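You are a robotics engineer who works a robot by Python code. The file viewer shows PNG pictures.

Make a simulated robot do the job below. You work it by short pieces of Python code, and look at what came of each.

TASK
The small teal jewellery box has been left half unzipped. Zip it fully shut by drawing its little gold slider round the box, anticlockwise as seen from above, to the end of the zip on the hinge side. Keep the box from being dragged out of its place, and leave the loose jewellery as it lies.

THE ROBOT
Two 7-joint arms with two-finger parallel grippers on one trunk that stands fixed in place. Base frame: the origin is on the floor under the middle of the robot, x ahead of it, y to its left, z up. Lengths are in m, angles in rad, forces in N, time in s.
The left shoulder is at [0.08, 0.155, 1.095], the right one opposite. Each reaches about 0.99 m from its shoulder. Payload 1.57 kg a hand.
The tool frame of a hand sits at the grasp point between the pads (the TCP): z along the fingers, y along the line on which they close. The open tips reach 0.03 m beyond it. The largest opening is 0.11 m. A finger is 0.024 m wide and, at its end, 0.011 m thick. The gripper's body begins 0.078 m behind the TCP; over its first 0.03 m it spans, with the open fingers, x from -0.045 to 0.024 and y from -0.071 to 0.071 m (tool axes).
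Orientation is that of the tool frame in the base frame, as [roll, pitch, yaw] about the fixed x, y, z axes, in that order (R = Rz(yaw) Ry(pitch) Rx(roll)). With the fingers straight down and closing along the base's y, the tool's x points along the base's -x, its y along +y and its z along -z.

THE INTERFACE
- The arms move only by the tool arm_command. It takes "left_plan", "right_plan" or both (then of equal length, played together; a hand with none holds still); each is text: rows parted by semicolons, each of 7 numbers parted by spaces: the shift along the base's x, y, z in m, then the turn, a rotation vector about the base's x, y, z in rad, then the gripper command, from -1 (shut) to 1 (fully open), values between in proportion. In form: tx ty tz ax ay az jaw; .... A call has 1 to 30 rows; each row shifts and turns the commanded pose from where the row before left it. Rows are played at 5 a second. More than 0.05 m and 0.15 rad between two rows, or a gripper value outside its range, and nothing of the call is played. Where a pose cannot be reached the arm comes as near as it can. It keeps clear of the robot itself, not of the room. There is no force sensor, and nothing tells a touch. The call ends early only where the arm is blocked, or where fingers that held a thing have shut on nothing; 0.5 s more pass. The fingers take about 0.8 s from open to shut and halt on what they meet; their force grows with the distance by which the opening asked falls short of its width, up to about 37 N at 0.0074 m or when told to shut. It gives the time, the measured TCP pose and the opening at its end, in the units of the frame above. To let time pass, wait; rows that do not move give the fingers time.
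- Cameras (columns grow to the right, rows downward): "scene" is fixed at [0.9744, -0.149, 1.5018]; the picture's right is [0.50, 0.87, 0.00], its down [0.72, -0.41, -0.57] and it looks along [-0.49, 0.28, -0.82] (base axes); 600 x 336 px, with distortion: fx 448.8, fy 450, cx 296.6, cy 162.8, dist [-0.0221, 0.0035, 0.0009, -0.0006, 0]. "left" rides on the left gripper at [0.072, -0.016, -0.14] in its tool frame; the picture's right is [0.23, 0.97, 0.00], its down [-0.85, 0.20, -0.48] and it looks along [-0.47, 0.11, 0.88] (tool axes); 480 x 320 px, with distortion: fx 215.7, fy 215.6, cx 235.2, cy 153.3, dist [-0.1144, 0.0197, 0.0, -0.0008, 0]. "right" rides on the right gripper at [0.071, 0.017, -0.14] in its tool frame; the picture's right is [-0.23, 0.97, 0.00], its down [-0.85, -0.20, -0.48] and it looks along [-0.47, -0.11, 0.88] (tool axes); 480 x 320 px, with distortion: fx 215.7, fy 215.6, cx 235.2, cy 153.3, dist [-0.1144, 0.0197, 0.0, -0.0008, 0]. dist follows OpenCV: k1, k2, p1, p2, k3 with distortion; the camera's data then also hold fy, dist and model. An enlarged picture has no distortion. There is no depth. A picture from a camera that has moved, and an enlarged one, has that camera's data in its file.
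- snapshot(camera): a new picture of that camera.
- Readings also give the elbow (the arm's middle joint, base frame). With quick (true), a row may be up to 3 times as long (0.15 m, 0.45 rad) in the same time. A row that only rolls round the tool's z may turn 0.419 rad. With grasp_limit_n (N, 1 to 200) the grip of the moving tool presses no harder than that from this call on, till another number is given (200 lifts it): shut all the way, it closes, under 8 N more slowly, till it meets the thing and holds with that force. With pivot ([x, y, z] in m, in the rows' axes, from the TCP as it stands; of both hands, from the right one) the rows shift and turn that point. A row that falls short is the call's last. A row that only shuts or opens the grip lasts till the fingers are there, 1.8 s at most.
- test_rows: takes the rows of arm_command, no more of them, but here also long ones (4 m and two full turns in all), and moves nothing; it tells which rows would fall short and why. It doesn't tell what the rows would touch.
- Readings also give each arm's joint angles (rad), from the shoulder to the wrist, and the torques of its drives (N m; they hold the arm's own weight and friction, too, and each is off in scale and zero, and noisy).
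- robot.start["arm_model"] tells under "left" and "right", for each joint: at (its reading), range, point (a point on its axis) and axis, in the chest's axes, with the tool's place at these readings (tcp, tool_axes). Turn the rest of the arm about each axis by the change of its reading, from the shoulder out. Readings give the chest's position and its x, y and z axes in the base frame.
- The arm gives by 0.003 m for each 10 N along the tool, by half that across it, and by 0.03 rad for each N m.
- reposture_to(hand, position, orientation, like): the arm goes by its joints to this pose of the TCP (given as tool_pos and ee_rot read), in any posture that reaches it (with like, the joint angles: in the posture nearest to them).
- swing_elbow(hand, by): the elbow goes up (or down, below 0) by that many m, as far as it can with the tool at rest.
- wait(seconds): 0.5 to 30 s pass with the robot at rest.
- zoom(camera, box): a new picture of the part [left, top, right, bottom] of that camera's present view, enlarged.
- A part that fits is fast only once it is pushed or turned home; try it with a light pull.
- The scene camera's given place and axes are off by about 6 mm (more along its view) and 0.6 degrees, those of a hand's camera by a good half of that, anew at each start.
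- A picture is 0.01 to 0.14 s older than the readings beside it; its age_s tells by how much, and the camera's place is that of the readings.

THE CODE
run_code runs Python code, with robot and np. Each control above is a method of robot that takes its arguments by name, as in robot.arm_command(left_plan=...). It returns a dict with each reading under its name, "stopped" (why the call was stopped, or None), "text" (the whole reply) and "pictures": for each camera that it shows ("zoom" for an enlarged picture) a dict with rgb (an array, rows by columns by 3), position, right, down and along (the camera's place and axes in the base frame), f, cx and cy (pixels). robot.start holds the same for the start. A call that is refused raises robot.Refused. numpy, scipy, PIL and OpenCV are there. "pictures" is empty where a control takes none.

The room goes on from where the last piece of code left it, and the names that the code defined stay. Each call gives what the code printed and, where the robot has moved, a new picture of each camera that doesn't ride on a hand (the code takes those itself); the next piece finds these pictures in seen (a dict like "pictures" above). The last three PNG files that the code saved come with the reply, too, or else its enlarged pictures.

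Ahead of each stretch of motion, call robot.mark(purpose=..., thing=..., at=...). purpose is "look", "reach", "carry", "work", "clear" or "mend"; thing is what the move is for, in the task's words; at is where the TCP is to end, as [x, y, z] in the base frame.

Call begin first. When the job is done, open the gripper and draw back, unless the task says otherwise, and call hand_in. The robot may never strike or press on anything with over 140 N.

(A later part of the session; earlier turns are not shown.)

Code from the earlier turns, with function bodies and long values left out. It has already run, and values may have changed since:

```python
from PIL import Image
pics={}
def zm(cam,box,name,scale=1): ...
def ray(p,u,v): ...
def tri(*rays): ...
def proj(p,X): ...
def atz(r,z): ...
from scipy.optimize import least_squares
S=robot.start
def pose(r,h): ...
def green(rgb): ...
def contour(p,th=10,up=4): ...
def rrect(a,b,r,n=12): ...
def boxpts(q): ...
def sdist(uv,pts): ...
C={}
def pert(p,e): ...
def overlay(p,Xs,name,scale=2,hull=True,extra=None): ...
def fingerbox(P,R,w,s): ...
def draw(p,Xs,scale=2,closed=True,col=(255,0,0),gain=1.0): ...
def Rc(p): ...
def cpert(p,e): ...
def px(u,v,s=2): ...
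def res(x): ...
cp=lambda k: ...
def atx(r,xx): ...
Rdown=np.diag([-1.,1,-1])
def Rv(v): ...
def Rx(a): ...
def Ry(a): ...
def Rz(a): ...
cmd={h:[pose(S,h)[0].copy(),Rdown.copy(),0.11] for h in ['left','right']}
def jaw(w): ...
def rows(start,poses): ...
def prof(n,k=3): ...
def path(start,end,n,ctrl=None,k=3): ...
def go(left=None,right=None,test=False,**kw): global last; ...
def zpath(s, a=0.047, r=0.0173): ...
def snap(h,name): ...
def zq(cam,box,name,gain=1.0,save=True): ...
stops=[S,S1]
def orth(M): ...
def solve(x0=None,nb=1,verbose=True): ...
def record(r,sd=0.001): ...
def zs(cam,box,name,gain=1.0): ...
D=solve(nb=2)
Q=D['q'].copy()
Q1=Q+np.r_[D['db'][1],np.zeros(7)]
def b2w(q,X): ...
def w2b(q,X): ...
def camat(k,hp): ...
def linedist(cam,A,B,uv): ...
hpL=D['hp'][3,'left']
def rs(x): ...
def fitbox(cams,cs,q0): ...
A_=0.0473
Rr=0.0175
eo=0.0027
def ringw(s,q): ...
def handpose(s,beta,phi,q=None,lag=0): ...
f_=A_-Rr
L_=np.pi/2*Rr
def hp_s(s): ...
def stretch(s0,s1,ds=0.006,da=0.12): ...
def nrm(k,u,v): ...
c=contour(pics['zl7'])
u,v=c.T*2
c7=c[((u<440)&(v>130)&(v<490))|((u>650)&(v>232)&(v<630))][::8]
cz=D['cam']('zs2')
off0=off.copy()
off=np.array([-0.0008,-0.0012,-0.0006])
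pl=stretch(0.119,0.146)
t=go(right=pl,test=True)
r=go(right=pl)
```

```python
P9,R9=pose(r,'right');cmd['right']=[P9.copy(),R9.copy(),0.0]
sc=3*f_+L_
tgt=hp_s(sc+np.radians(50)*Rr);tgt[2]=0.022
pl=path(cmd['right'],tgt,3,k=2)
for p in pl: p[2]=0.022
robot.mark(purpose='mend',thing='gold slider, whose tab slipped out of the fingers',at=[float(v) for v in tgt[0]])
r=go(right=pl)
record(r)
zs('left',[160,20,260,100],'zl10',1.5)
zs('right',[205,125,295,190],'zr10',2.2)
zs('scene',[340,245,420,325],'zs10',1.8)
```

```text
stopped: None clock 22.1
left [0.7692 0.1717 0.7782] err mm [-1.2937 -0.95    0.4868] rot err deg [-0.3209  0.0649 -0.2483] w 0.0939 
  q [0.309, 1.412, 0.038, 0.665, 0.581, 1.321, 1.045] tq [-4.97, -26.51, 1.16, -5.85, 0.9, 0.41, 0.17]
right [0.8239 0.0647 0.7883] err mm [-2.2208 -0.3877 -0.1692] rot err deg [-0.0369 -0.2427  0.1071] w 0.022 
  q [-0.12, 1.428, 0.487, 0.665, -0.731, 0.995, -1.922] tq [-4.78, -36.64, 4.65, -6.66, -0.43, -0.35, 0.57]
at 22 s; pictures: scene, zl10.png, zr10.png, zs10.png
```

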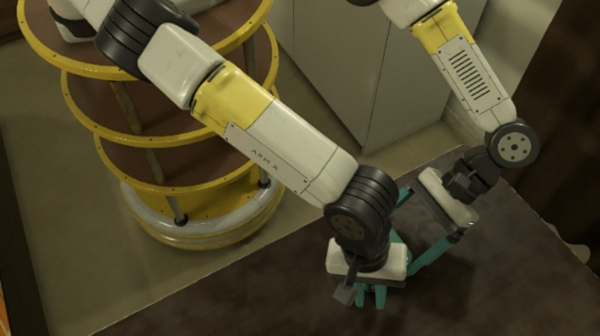

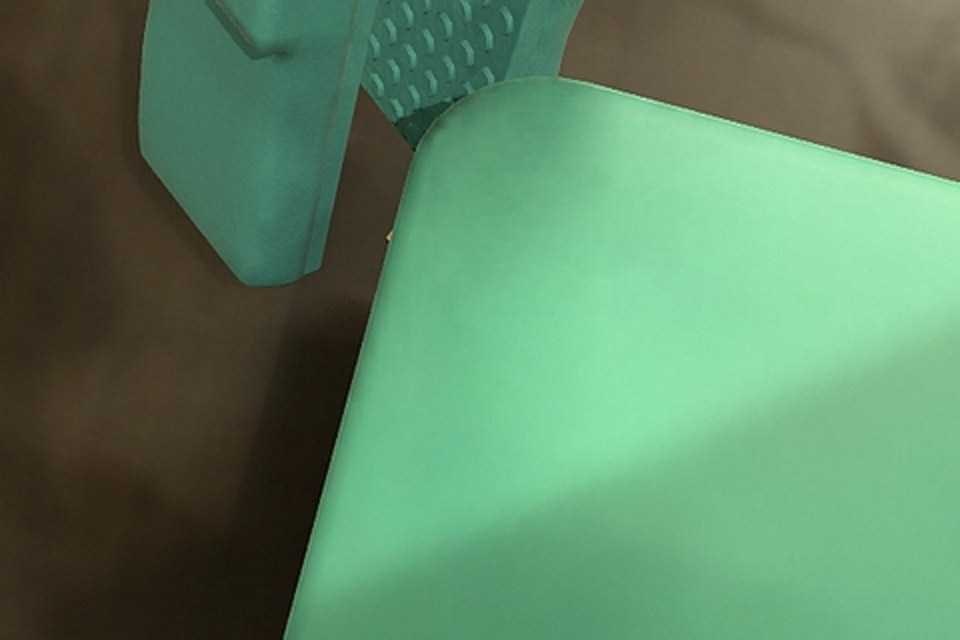

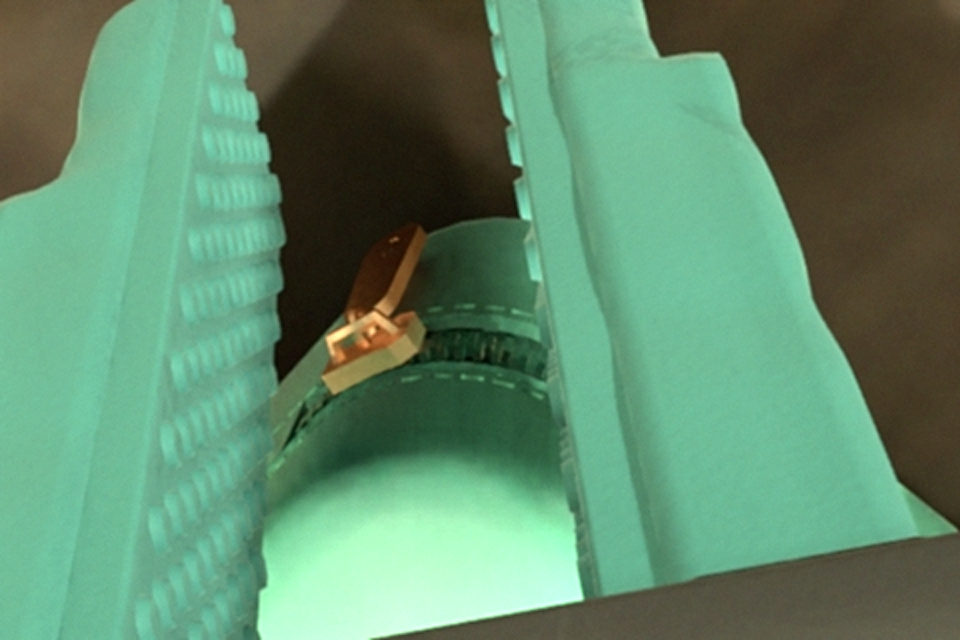

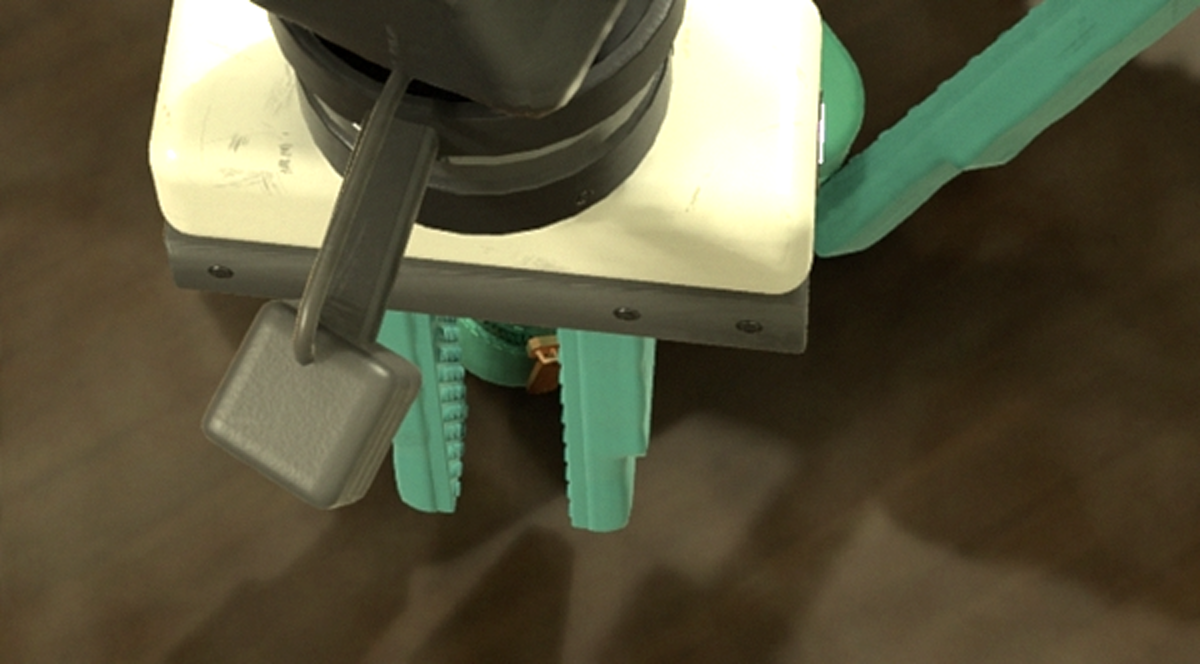

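```python
zs('right',[225,143,265,177],'zr10b',3.0)
zs('left',[150,25,310,165],'zl10b',1.5)
c=contour(pics['zl10b']);u,v=c.T*2
P0,R0=pose(r,'right')
cl=camat('zl10b',hpL)
dd=sdist(proj(cl,boxpts(Q1)),c);c10=c[np.abs(dd)<2][::8]
db,_=fitbox([cl],[c10],Q1);print('box shift',db,_);Q2=Q1+np.r_[db,np.zeros(7)]
w=0.022/2+0.0008
sil=np.array([px(*a) for a in [(430,231),(470,220),(510,218),(278,395),(300,368),(320,343),(905,488),(950,525)]])
def rs(x):
    P=P0+x[:3];R=Rv(x[3:6])@R0;o=[x[:3]/0.001,x[3:6]/0.0015]
    ring,M=ringw(x[6],Q2);X=ring+M@[-0.0006,0,0]
    cr=camat('zr10',(P,R))
    o.append((proj(cr,X)[0]-px(353,327))/1.5)
    o.append((proj(camat('zs10',None),X)[0]-px(549,356))/2.5)
    o.append(sdist(proj(cr,boxpts(Q2)),sil)/2)
    o.append((proj(camat('zl10',hpL),P+R@[-0.0117,-w,0.03])[0]-px(322,268))/1.3)
    o.append((proj(camat('zs10',None),P+R@[0.0117,-w,0.03])[0]-px(571,528))/1.5)
    o.append((proj(camat('zs10',None),P+R@[0.0117,w,0.03])[0]-px(456,513))/1.5)
    return np.concatenate(o)
s=least_squares(rs,np.r_[np.zeros(6),0.137],x_scale=0.001);print(s.x*1000,rs(s.x))
Pt=P0+s.x[:3];Rt=Rv(s.x[3:6])@R0;s_now=s.x[6];print('corner deg',np.degrees((s_now-sc)/Rr),'true-cmd',(Pt-cmd['right'][0])*1000)
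def slider_lines(s,q):
    ring,M=ringw(s,q);W=ring+M@[eo,0,0]
    f=lambda L:np.array([W+M@[-e,-t,z] for e,t,z in L])
    return [f([(0.0012,-.0045,.003),(0.0012,.0045,.003),(0.0012,.0045,-.003),(0.0012,-.0045,-.003)]),f([(0.0033,-.003,-.003),(0.0033,.003,-.003),(0.0033,.003,-.0216),(0.0033,-.003,-.0216)]),f([(0.0033,-.0025,0),(0.0033,.0025,0)])]
endl=np.array([b2w(Q2,np.array([A_,-0.025,z])) for z in (0.765,0.775)])
Image.fromarray(draw(camat('zr10b',(Pt,Rt)),slider_lines(s_now,Q2)+[endl],gain=3)).save('o.png')
# arm model
def fk(h,q):
    m=S['arm_model'][h];T=np.eye(4);pts=[]
    for i in range(7):
        pts.append((T@np.r_[m['point'][i],1])[:3])
        Rm=Rv(np.array(m['axis'][i])*(q[i]-m['at'][i]));Ti=np.eye(4);Ti[:3,:3]=Rm;Ti[:3,3]=m['point'][i]-Rm@m['point'][i];T=T@Ti
    Cx=np.array(S['chest axes']).T;cp_=np.array(S['chest position'])
    return cp_+Cx@(T@np.r_[m['tcp'],1])[:3],Cx@T[:3,:3]@np.array(m['tool_axes']).T,[cp_+Cx@p for p in pts]
q=np.array(r['right_joint angles']);a=fk('right',q);print(a[0],a[2][1],np.linalg.norm(a[2][5]-a[2][1]))
for j4 in [0.6,0.5,0.4,0.3,0.2,0.1,0.035]:
    q[3]=j4;a=fk('right',q);print(j4,np.linalg.norm(a[2][5]-a[2][1]))
```

```text
box shift [-0.0001  0.0002  0.0008] 0.13853118519921281
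[  0.6594  -0.1783   0.0435   0.0775  -0.1491   0.0818 137.6015] [ 0.6594 -0.1783  0.0435  0.0517 -0.0994  0.0545  0.7023  0.8307  0.9998
 -0.419   1.0892  0.8385  0.6304 -1.1657 -0.8287 -0.4472 -0.271  -0.5477
 -0.6766  0.0687  0.1807 -1.8127 -1.1577 -1.4819]
corner deg 67.813753017815 true-cmd [-1.5615 -0.566  -0.1257]
[0.8208 0.0647 0.7918] [ 0.0802 -0.1543  1.095 ] 0.7247440642315444
0.6 0.7298139715026168
0.5 0.7361129666072923
0.4 0.740579027928704
0.3 0.743200871071947
0.2 0.7439718727752951
0.1 0.7428900855106942
0.035 0.7411944661959098
at 22 s; pictures: zr10b.png, zl10b.png, o.png
```

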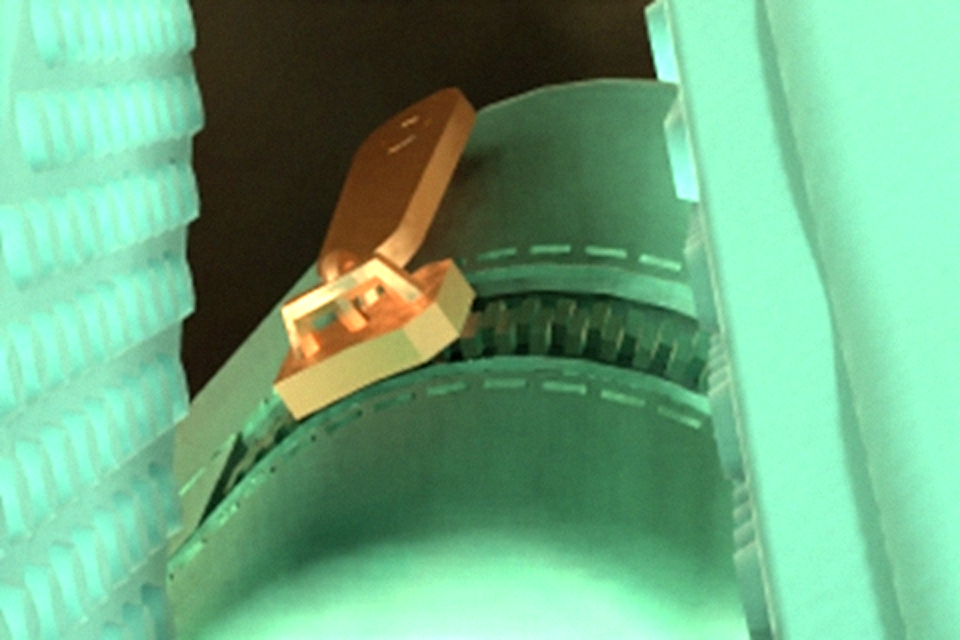

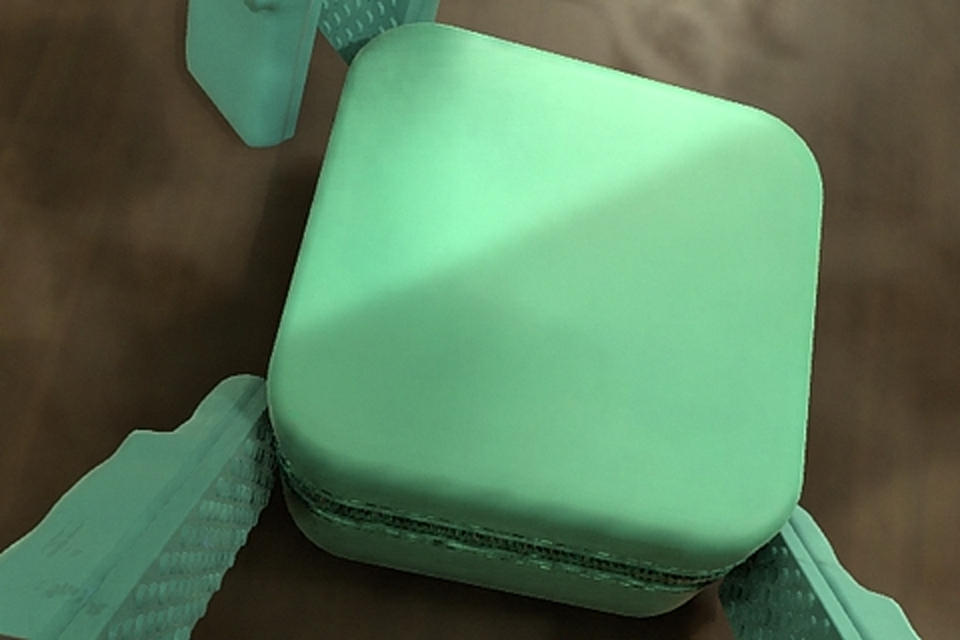

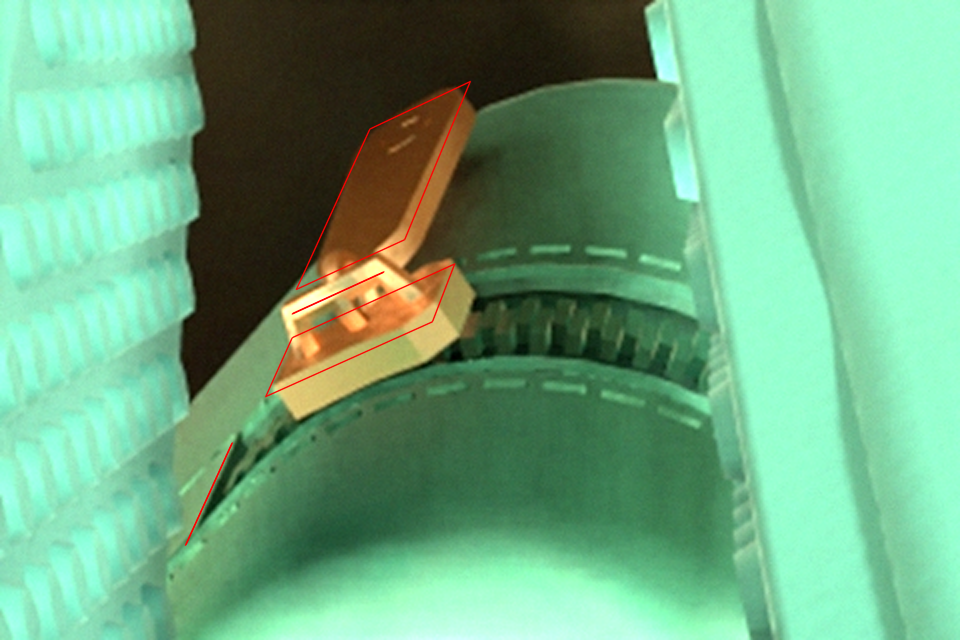

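```python
off=np.array([-0.0015,-0.0007,-0.0002])
def forkpose(sK,e,zK,th,phi,beta,g):
    p,t=zpath(sK,A_,Rr);M=Rz(t+np.degrees(Q2[2]))
    K=b2w(Q2,np.r_[p,zK])+M@[-e,0,0]
    R=Rz(90+th+np.degrees(Q2[2]))@Rx(-phi)@Ry(beta)@Rdown
    return [K-R@[-0.012,g/2,0.03]-off,R,g]
def boxsd(X,q):
    Xb=(X-[q[0],q[1],0])@Rv([0,0,q[2]]);d=np.abs(Xb[:,:2])-f_
    d2=np.linalg.norm(np.maximum(d,0),axis=1)+np.minimum(d.max(1),0)-Rr
    dz=Xb[:,2]-0.7903
    return np.hypot(np.maximum(d2,0),np.maximum(dz,0))+np.minimum(np.maximum(d2,dz),0)
def fingpts(P,R,g,sy):
    G=np.array([[-0.012,sy*(g/2+y),z] for z in np.linspace(-0.04,0.03,71) for y in np.linspace(0,0.011 if z>0.003 else 0.017,12)]);return P+G@R.T
def sliderpts(s,q):
    ring,M=ringw(s,q);W=ring+M@[eo,0,0]
    L=[(e,t,z) for e in (0,0.0015) for t in np.linspace(-.0045,.0045,10) for z in np.linspace(-.0035,.0035,8)]+[(e,t,z) for e in (0.0016,0.0035) for t in np.linspace(-.003,.003,7) for z in np.linspace(-.0216,.001,24)]
    return np.array([W+M@[-e,-t,z] for e,t,z in L])
from scipy.spatial.distance import cdist
def check(pl,s):
    for P,R,g in pl:
        P=P+off;a,b=fingpts(P,R,g,1),fingpts(P,R,g,-1);sp=sliderpts(s,Q2)
        print('box %.1f %.1f  slider %.1f %.1f  reach %.4f'%(boxsd(a,Q2).min()*1e3,boxsd(b,Q2).min()*1e3,cdist(a,sp).min()*1e3,cdist(b,sp).min()*1e3,np.linalg.norm(P-0.243*R[:,2]-[0.0832,-0.1543,1.0915])))
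g=0.018
F0=forkpose(s_now-0.0055,0.0008,0.7625,68,30,0,g)
pl=path(cmd['right'],F0,5,k=2);check(pl,s_now)
pl2=[forkpose(s_now-0.0055+0.015*t,0.0008+0.0003*t,0.7625,68+10*t,30+3*t,0,g) for t in np.linspace(0.2,1,5)];check(pl2,s_now)
t=go(right=pl+pl2,test=True)
```

```text
box 9.7 6.6  slider 12.3 5.8  reach 0.7221
box 7.2 4.8  slider 9.4 3.7  reach 0.7139
box 4.7 2.9  slider 6.7 2.8  reach 0.7089
box 2.1 0.9  slider 4.0 2.9  reach 0.7073
box 0.8 -0.1  slider 3.0 3.8  reach 0.7078
box 0.9 0.6  slider 0.9 6.3  reach 0.7130
box 0.9 1.2  slider 0.3 8.9  reach 0.7181
box 0.9 1.7  slider 0.2 11.5  reach 0.7230
box 0.6 1.9  slider 0.2 14.1  reach 0.7275
box 0.1 1.8  slider 0.1 16.4  reach 0.7320
every row is in reach
at 22 s; pictures: scene
```

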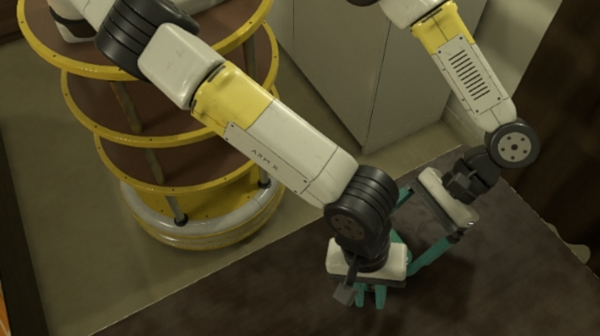

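```python
F0=forkpose(s_now-0.0047,0.0009,0.7625,71,30,0,g)
pl=path(cmd['right'],F0,5,k=2);check(pl,s_now)
robot.mark(purpose='mend',thing='gold slider, taken between the fingertips again',at=[float(v) for v in F0[0]])
r=go(right=pl)
record(r)
zs('left',[160,20,260,100],'zl11',1.5)
zs('right',[215,125,275,175],'zr11',2.2)
zs('scene',[345,250,415,310],'zs11',1.8)
```

```text
box 9.7 6.6  slider 12.2 5.8  reach 0.7225
box 7.2 4.8  slider 9.1 3.8  reach 0.7156
box 4.7 2.9  slider 6.1 2.9  reach 0.7124
box 2.1 1.0  slider 3.3 3.5  reach 0.7129
box 0.9 -0.1  slider 2.3 4.4  reach 0.7146
stopped: None clock 23.4
left [0.7691 0.1715 0.7782] err mm [-1.3937 -1.15    0.4868] rot err deg [-0.3209  0.0649 -0.2483] w 0.0939 
  q [0.309, 1.412, 0.038, 0.665, 0.581, 1.321, 1.044] tq [-5.96, -26.88, 1.56, -6.3, 1.01, 0.34, 0.22]
right [0.8233 0.0693 0.7942] err mm [-0.9231  0.3489  1.0192] rot err deg [-0.0365 -0.1086  0.2215] w 0.019 
  q [0.134, 1.459, 0.808, 0.785, -0.607, 0.871, -2.538] tq [-5.28, -34.19, 8.96, -3.7, 0.12, -0.4, 0.38]
at 23 s; pictures: scene, zl11.png, zr11.png, zs11.png
```

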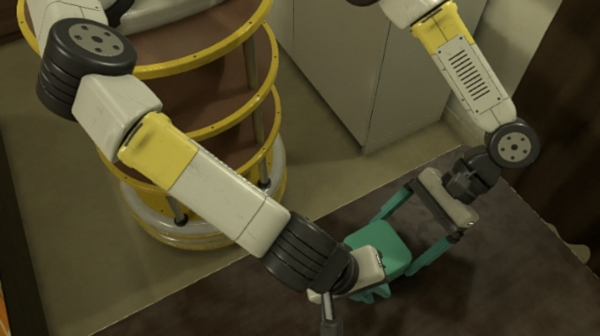

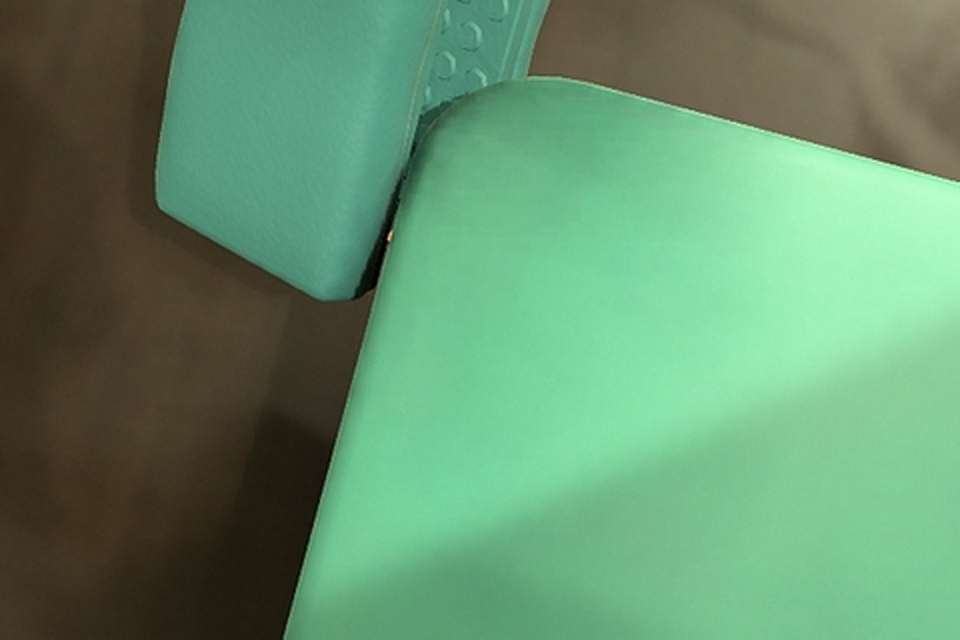

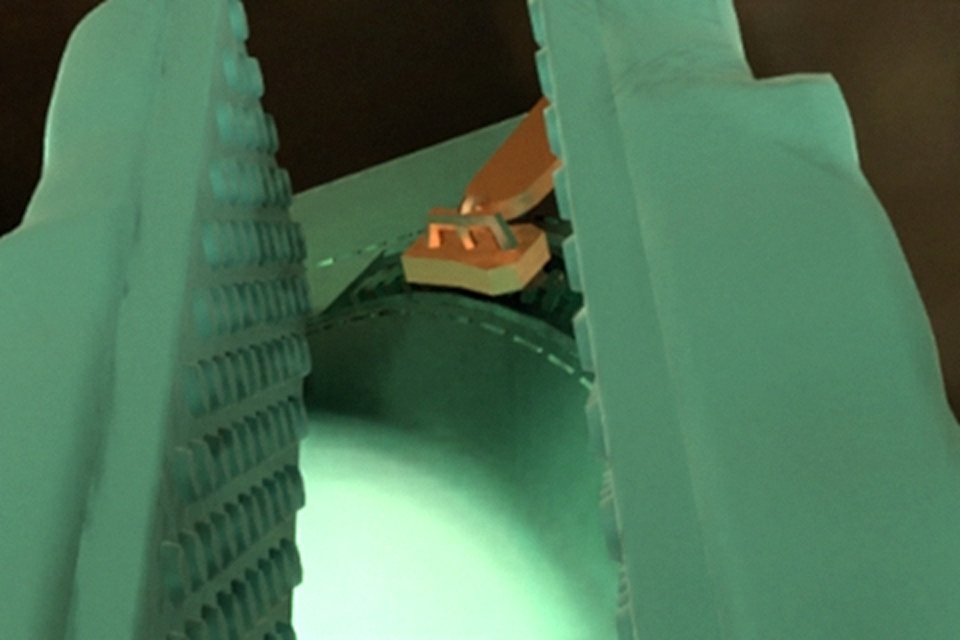

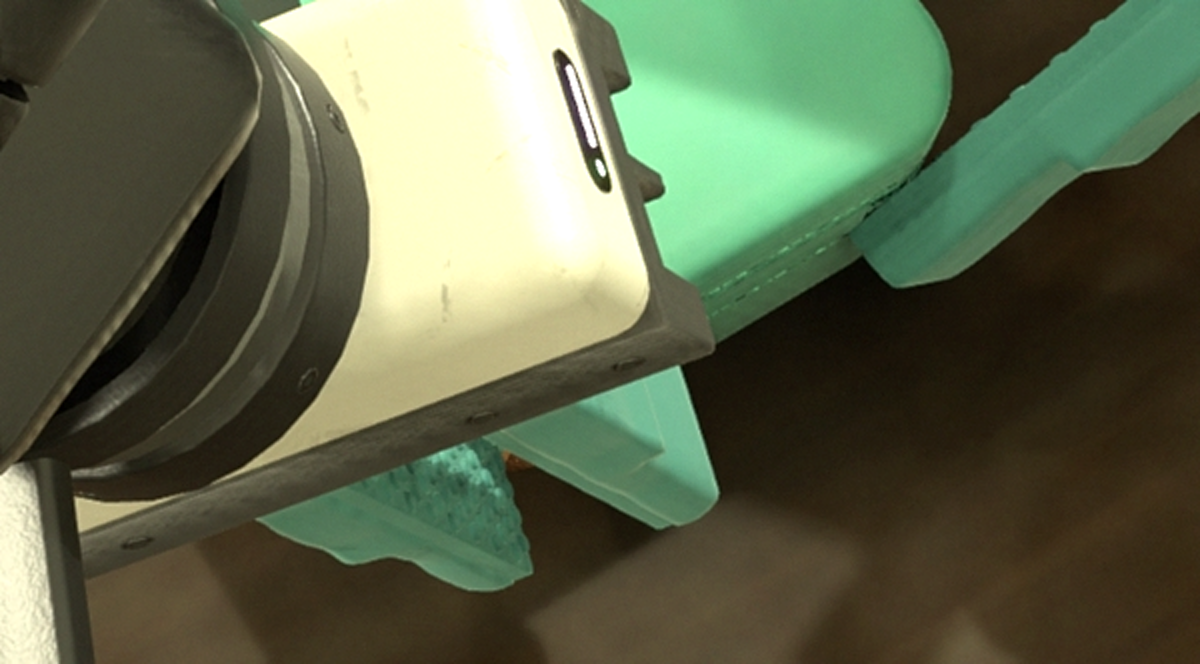

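```python
P0,R0=pose(r,'right');g=0.019;w=g/2+0.0008
sil=np.array([px(*a) for a in [(300,194),(410,156),(520,118)]])
def rs(x):
    P=P0+x[:3];R=Rv(x[3:6])@R0;o=[x[:3]/0.001,x[3:6]/0.0015]
    ring,M=ringw(s_now,Q2);X=ring+M@[-0.0006,0,0]
    cr=camat('zr11',(P,R))
    o.append((proj(cr,X)[0]-px(464,217))/2)
    o.append(sdist(proj(cr,boxpts(Q2)),sil)/3)
    o.append((proj(camat('zs11',None),P+R@[0.0117,-w,0.03])[0]-px(660,530))/2)
    o.append((proj(camat('zs11',None),P+R@[0.0117,w,0.03])[0]-px(533,572))/2)
    return np.concatenate(o)
s=least_squares(rs,np.zeros(6),x_scale=0.001);print(s.x*1000,rs(s.x))
Pt=P0+s.x[:3];Rt=Rv(s.x[3:6])@R0;print('true-cmd',(Pt-cmd['right'][0])*1000)
K=Pt+Rt@[-0.012,g/2,0.03];print('K',w2b(Q2,K),boxsd(K[None],Q2))
newoff=Pt-cmd['right'][0]
assert np.linalg.norm(newoff-off)<0.003
off=(off+2*newoff)/3
s0=s_now-0.0047;s1=0.1435
pl=[forkpose(s0+(s1-s0)*t,0.0007,0.7625,71+7*t,30+2*t,0,g) for t in prof(6,2)];check(pl,s_now)
for p in pl: p[2]=0.018
t=go(right=pl,test=True);assert 'every row' in t['text']
robot.mark(purpose='work',thing='gold slider, drawn to the end of the zip on the hinge side',at=[float(v) for v in pl[-1][0]])
r=go(right=pl)
record(r)
zs('left',[160,20,260,100],'zl12',1.5)
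zs('right',[215,125,275,175],'zr12',2.2)
zs('scene',[345,250,415,310],'zs12',1.8)
```

```text
[-0.7423 -1.234   0.3588 -0.052   0.1057  0.0096] [-0.7423 -1.234   0.3588 -0.0346  0.0705  0.0064  0.4168  1.196   0.171
  0.0195 -0.1321 -0.5181 -1.45    0.0095 -0.7779]
true-cmd [-1.6654 -0.885   1.3781]
K [ 0.0441 -0.0417  0.7638] [0.0011]
box 0.7 0.0  slider 1.4 6.4  reach 0.7165
box 0.7 0.6  slider 0.7 8.2  reach 0.7202
box 0.7 1.1  slider 0.3 10.0  reach 0.7238
box 0.7 1.5  slider 0.2 11.8  reach 0.7273
box 0.6 1.7  slider 0.1 13.7  reach 0.7307
box 0.5 1.7  slider 0.1 14.5  reach 0.7323
every row is in reach
stopped: None clock 24.9
left [0.768  0.1738 0.7768] err mm [-2.4937  1.15   -0.9132] rot err deg [-0.2064  0.0238  0.0789] w 0.0939 
  q [0.311, 1.408, 0.038, 0.668, 0.581, 1.318, 1.045] tq [-6.07, -25.82, 2.02, -6.31, 1.21, 0.7, 0.09]
right [0.8276 0.0797 0.7916] err mm [-1.3394 -0.2779 -0.5236] rot err deg [-0.1407  0.1455  0.0399] w 0.0192 
  q [0.079, 1.55, 0.876, 0.567, -0.576, 1.019, -2.738] tq [-6.41, -34.64, 7.91, -2.36, 0.28, -0.39, 0.46]
at 25 s; pictures: scene, zl12.png, zr12.png, zs12.png
```

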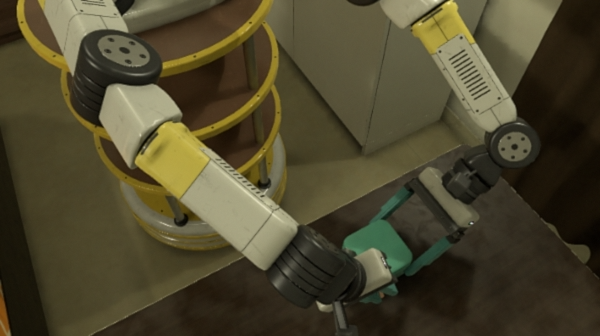

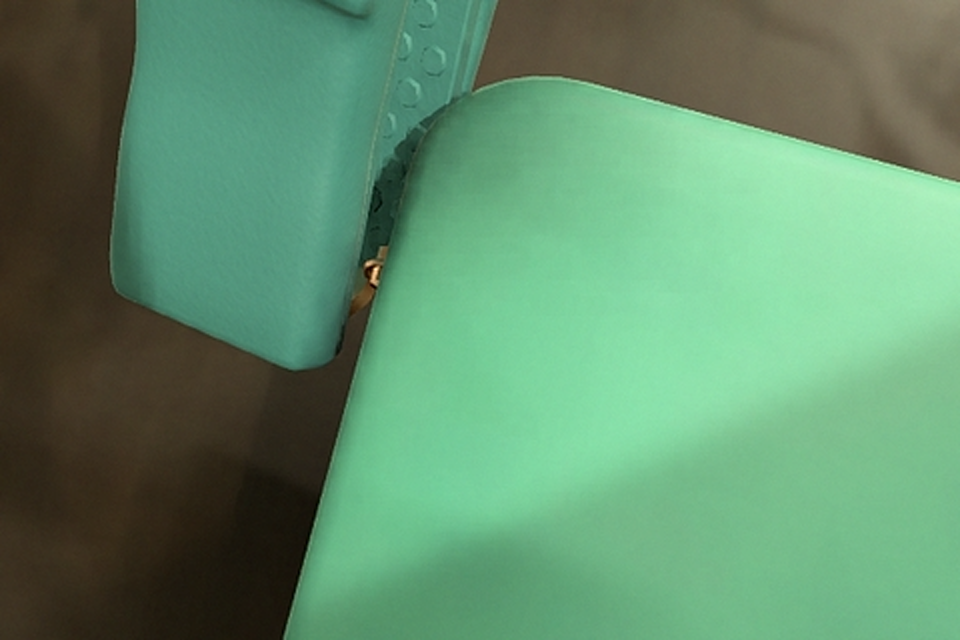

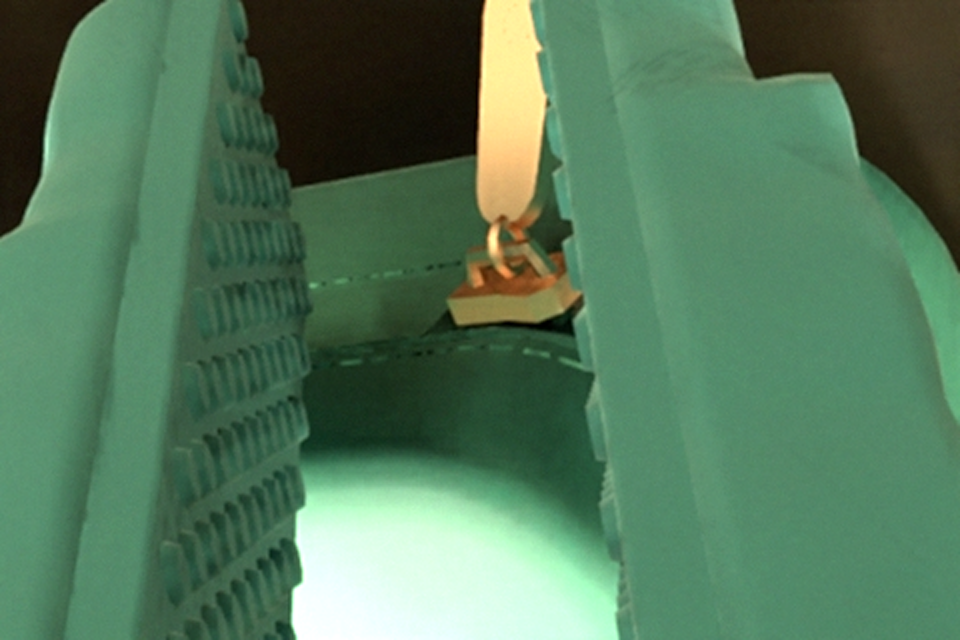

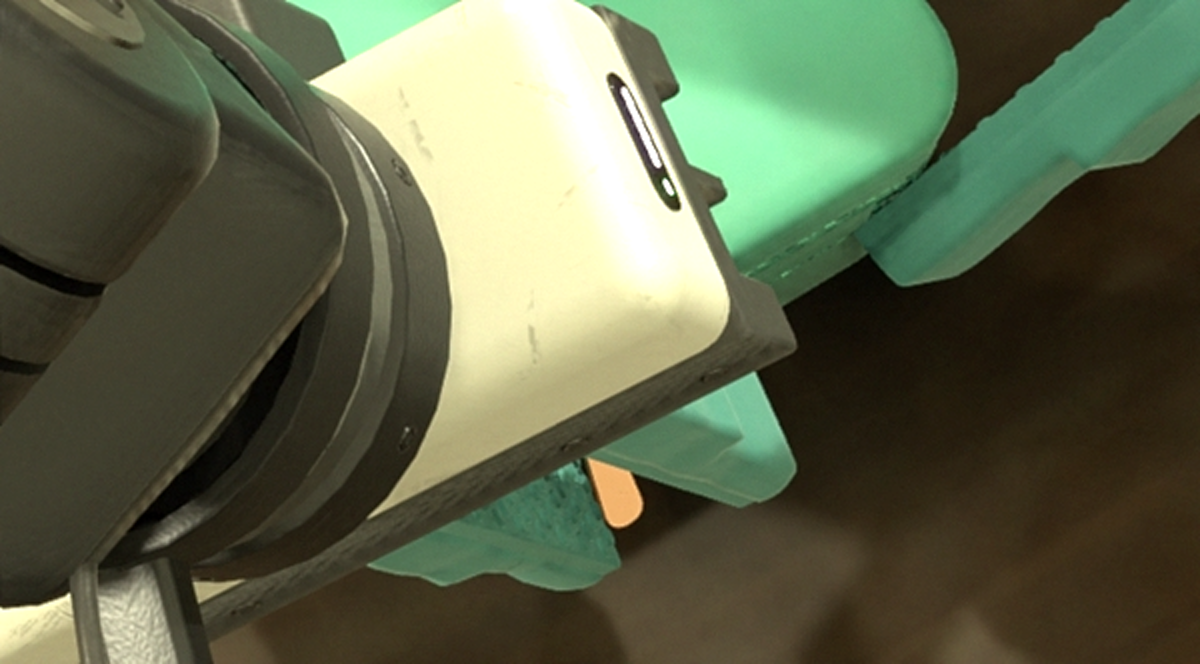

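```python
P0,R0=pose(r,'right');w=0.0192/2+0.0008
p=zs('right',[232,136,262,160],'zr12b',2.5)
zs('left',[182,42,216,68],'zl12b',2.0)
sil=np.array([px(*a) for a in [(295,188),(380,172),(470,157),(870,165),(920,212),(955,272)]])
def rs(x):
    P=P0+x[:3];R=Rv(x[3:6])@R0;o=[x[:3]/0.002,x[3:6]/0.004]
    ring,M=ringw(x[6],Q2);X=ring+M@[-0.0006,0,0]
    cr=camat('zr12',(P,R))
    o.append((proj(cr,X)[0]-px(503,252))/2)
    o.append(sdist(proj(cr,boxpts(Q2)),sil)/2)
    o.append((proj(camat('zl12',hpL),X)[0]-px(374,268))/1.5)
    return np.concatenate(o)
s=least_squares(rs,np.r_[np.zeros(6),0.144],x_scale=0.001);print(s.x*1000,rs(s.x))
Pt=P0+s.x[:3];Rt=Rv(s.x[3:6])@R0
K=Pt+Rt@[-0.012,0.0096,0.03];print('K',w2b(Q2,K),boxsd(fingpts(Pt,Rt,0.0192,1),Q2).min())
Image.fromarray(draw(camat('zr12b',(Pt,Rt)),slider_lines(s.x[6],Q2)+[endl],gain=2.5)).save('o.png')
```

```text
[  0.0987  -2.1691   1.0946  -0.9864  -0.6449   1.6531 143.4661] [ 0.0493 -1.0845  0.5473 -0.2466 -0.1612  0.4133 -0.8977  0.4119  0.0839
  0.2609 -0.0293 -0.3292 -0.2989 -0.6254  1.9505 -0.6068]
K [ 0.0482 -0.0326  0.7622] 0.0011053837783414587
at 25 s; pictures: zr12b.png, zl12b.png, o.png
```

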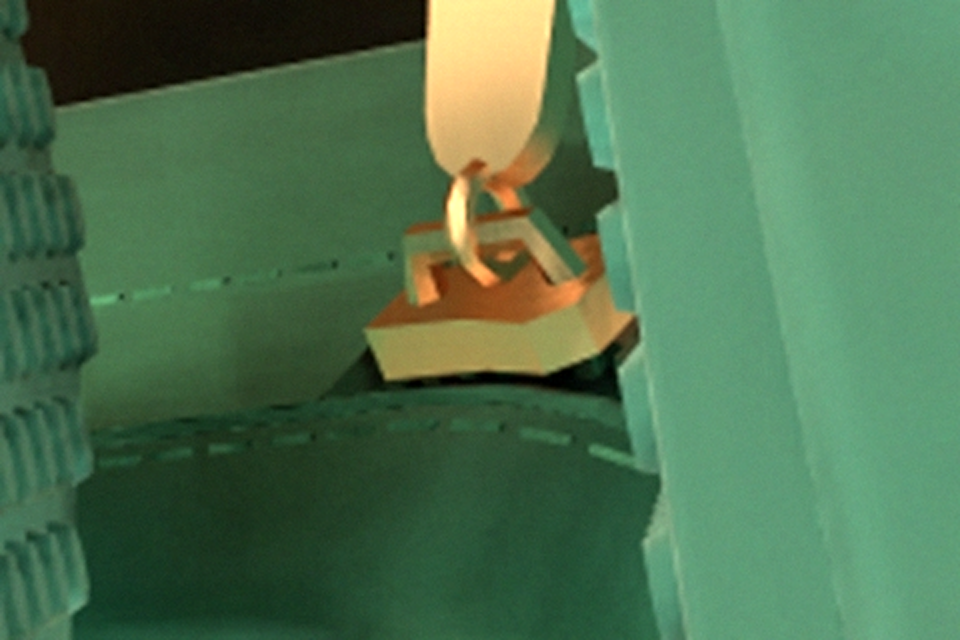

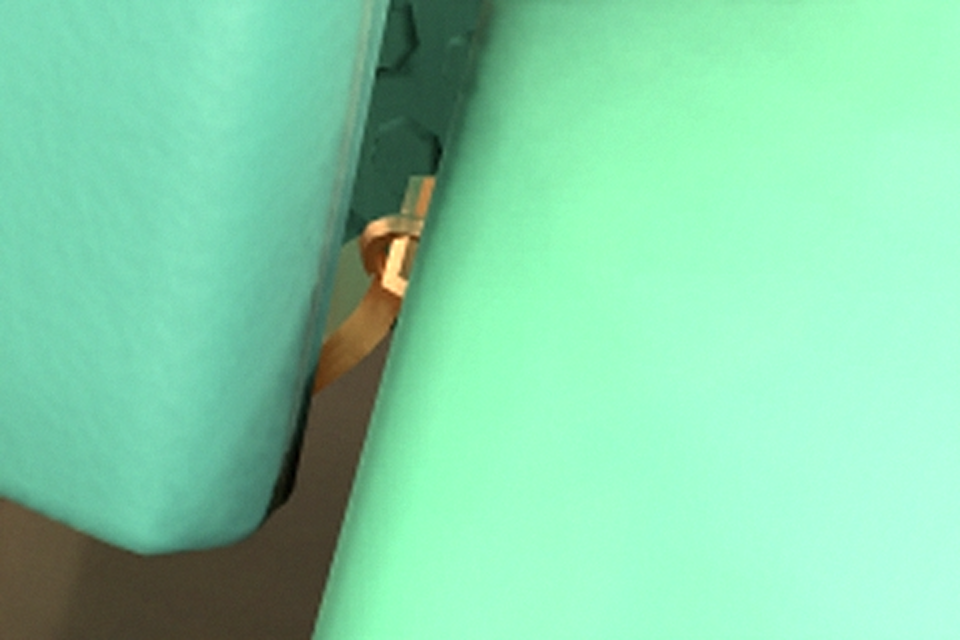

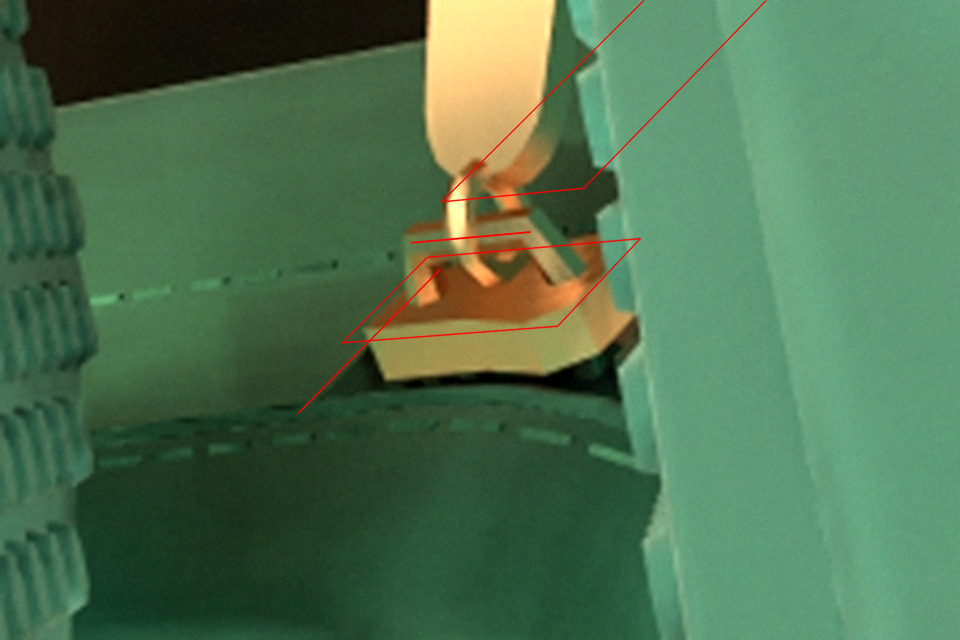

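```python
P,R,w_=cmd['right']
pl=[[P+np.array([-0.0002,0.0022,0])*t,R,w_] for t in (0.5,1)]
robot.mark(purpose='work',thing='gold slider, pressed home at the end of the zip',at=[float(v) for v in pl[-1][0]])
r=go(right=pl)
record(r)
zs('right',[232,136,262,160],'zr13b',2.5)
zs('left',[182,42,216,68],'zl13b',2.0)
zs('scene',[345,250,415,310],'zs13',1.8)
```

```text
stopped: None clock 25.5
left [0.7684 0.1747 0.7778] err mm [-2.0937  2.05    0.0868] rot err deg [-0.2064  0.0237  0.1362] w 0.0939 
  q [0.312, 1.408, 0.038, 0.67, 0.581, 1.316, 1.044] tq [-7.75, -26.56, 2.83, -5.41, 1.49, 0.42, -0.02]
right [0.8276 0.0806 0.7913] err mm [-1.1394 -1.5779 -0.8236] rot err deg [ 0.0049 -0.001   0.0397] w 0.0195 
  q [0.084, 1.546, 0.876, 0.586, -0.578, 1.004, -2.735] tq [-8.84, -36.42, 9.34, -1.62, 0.68, -0.38, 0.46]
at 26 s; pictures: scene, zr13b.png, zl13b.png, zs13.png
```

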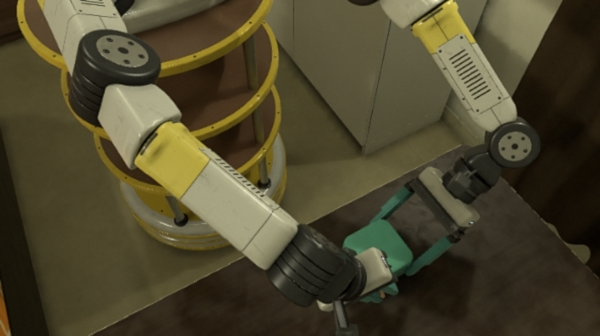

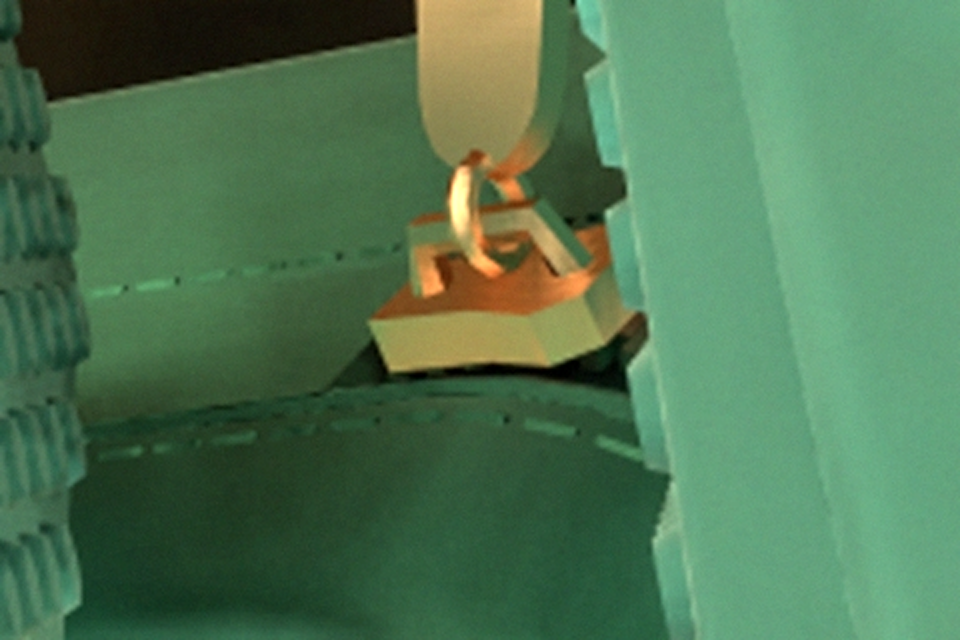

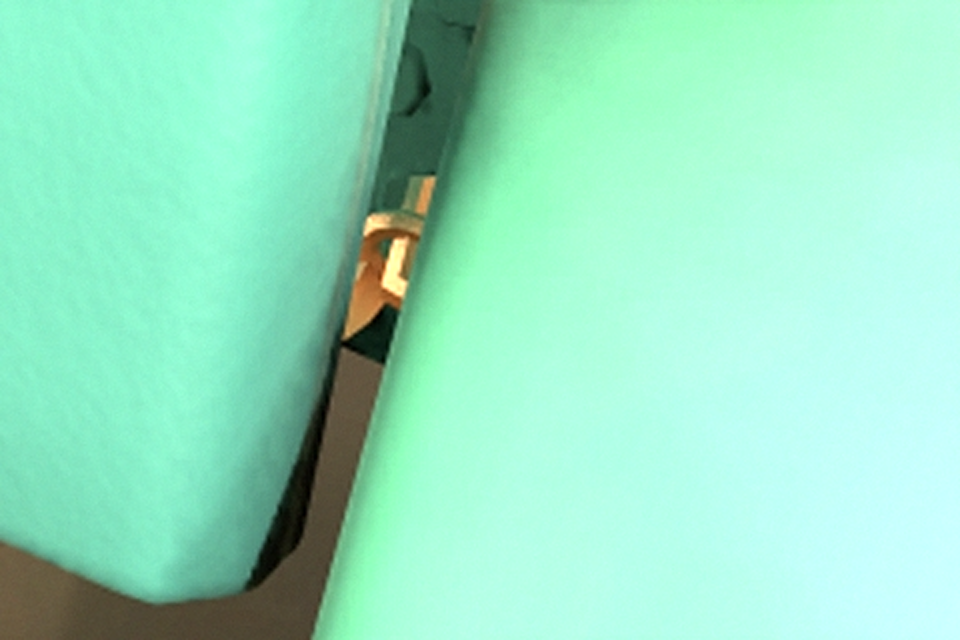

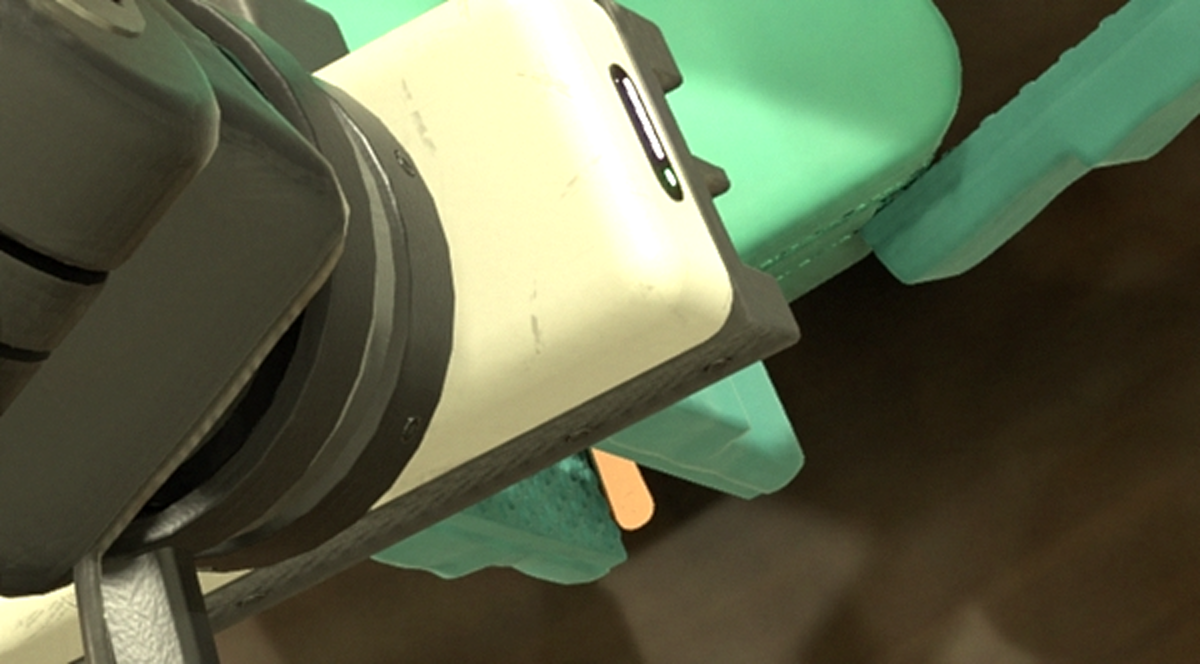

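```python
P,R,w_=cmd['right'];z=R[:,2];xo=R[:,0];yo=R[:,1]
a=[P+0.0035*yo+0.001*xo-0.002*z,R,w_]
b=[P+0.006*yo+0.003*xo-0.012*z,R,0.026]
c_=[P+0.006*yo+0.004*xo-0.032*z,R,0.036]
end=[np.array([0.73,-0.06,0.92]),Rz(125)@Rx(-15)@Rdown,0.11]
pl=[a,b,c_]+path(c_,end,8,ctrl=c_[0]-0.08*z,k=2)
check(pl[:5],0.1435)
t=go(right=pl,test=True);assert 'every row' in t['text']
robot.mark(purpose='clear',thing='gold slider',at=[float(v) for v in end[0]])
r=go(right=pl)
record(r)
zs('scene',[340,235,410,300],'zs14',1.8)
zs('scene',[362,270,398,296],'zs14b',2.2)
Image.fromarray(draw(pics['r%d'%(len(stops)-1)],[],gain=1.6)).save('right.png')
```

```text
box 0.8 1.6  slider 0.5 7.1  reach 0.7320
box 4.9 3.8  slider 8.0 9.8  reach 0.7305
box 14.8 11.7  slider 24.4 27.8  reach 0.7263
box 21.3 21.7  slider 35.6 38.2  reach 0.7194
box 40.0 41.1  slider 59.9 57.8  reach 0.7047
every row is in reach
stopped: None clock 28.9
left [0.7692 0.1719 0.7781] err mm [-1.2937 -0.75    0.3868] rot err deg [-0.321  -0.0156 -0.2816] w 0.0939 
  q [0.309, 1.414, 0.038, 0.661, 0.579, 1.323, 1.045] tq [-4.91, -26.93, 2.09, -6.18, 1.08, 0.15, 0.09]
right [ 0.7284 -0.0597  0.9205] err mm [-1.6  0.3  0.5] rot err deg [ 0.0543  0.1223 -0.0612] w 0.11 
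  q [0.204, 0.85, 0.508, 1.487, -0.621, 0.738, -1.653] tq [-4.73, -29.91, 8.06, -6.29, -0.49, -0.48, 0.43]
at 29 s; pictures: scene, zs14.png, zs14b.png, right.png
```

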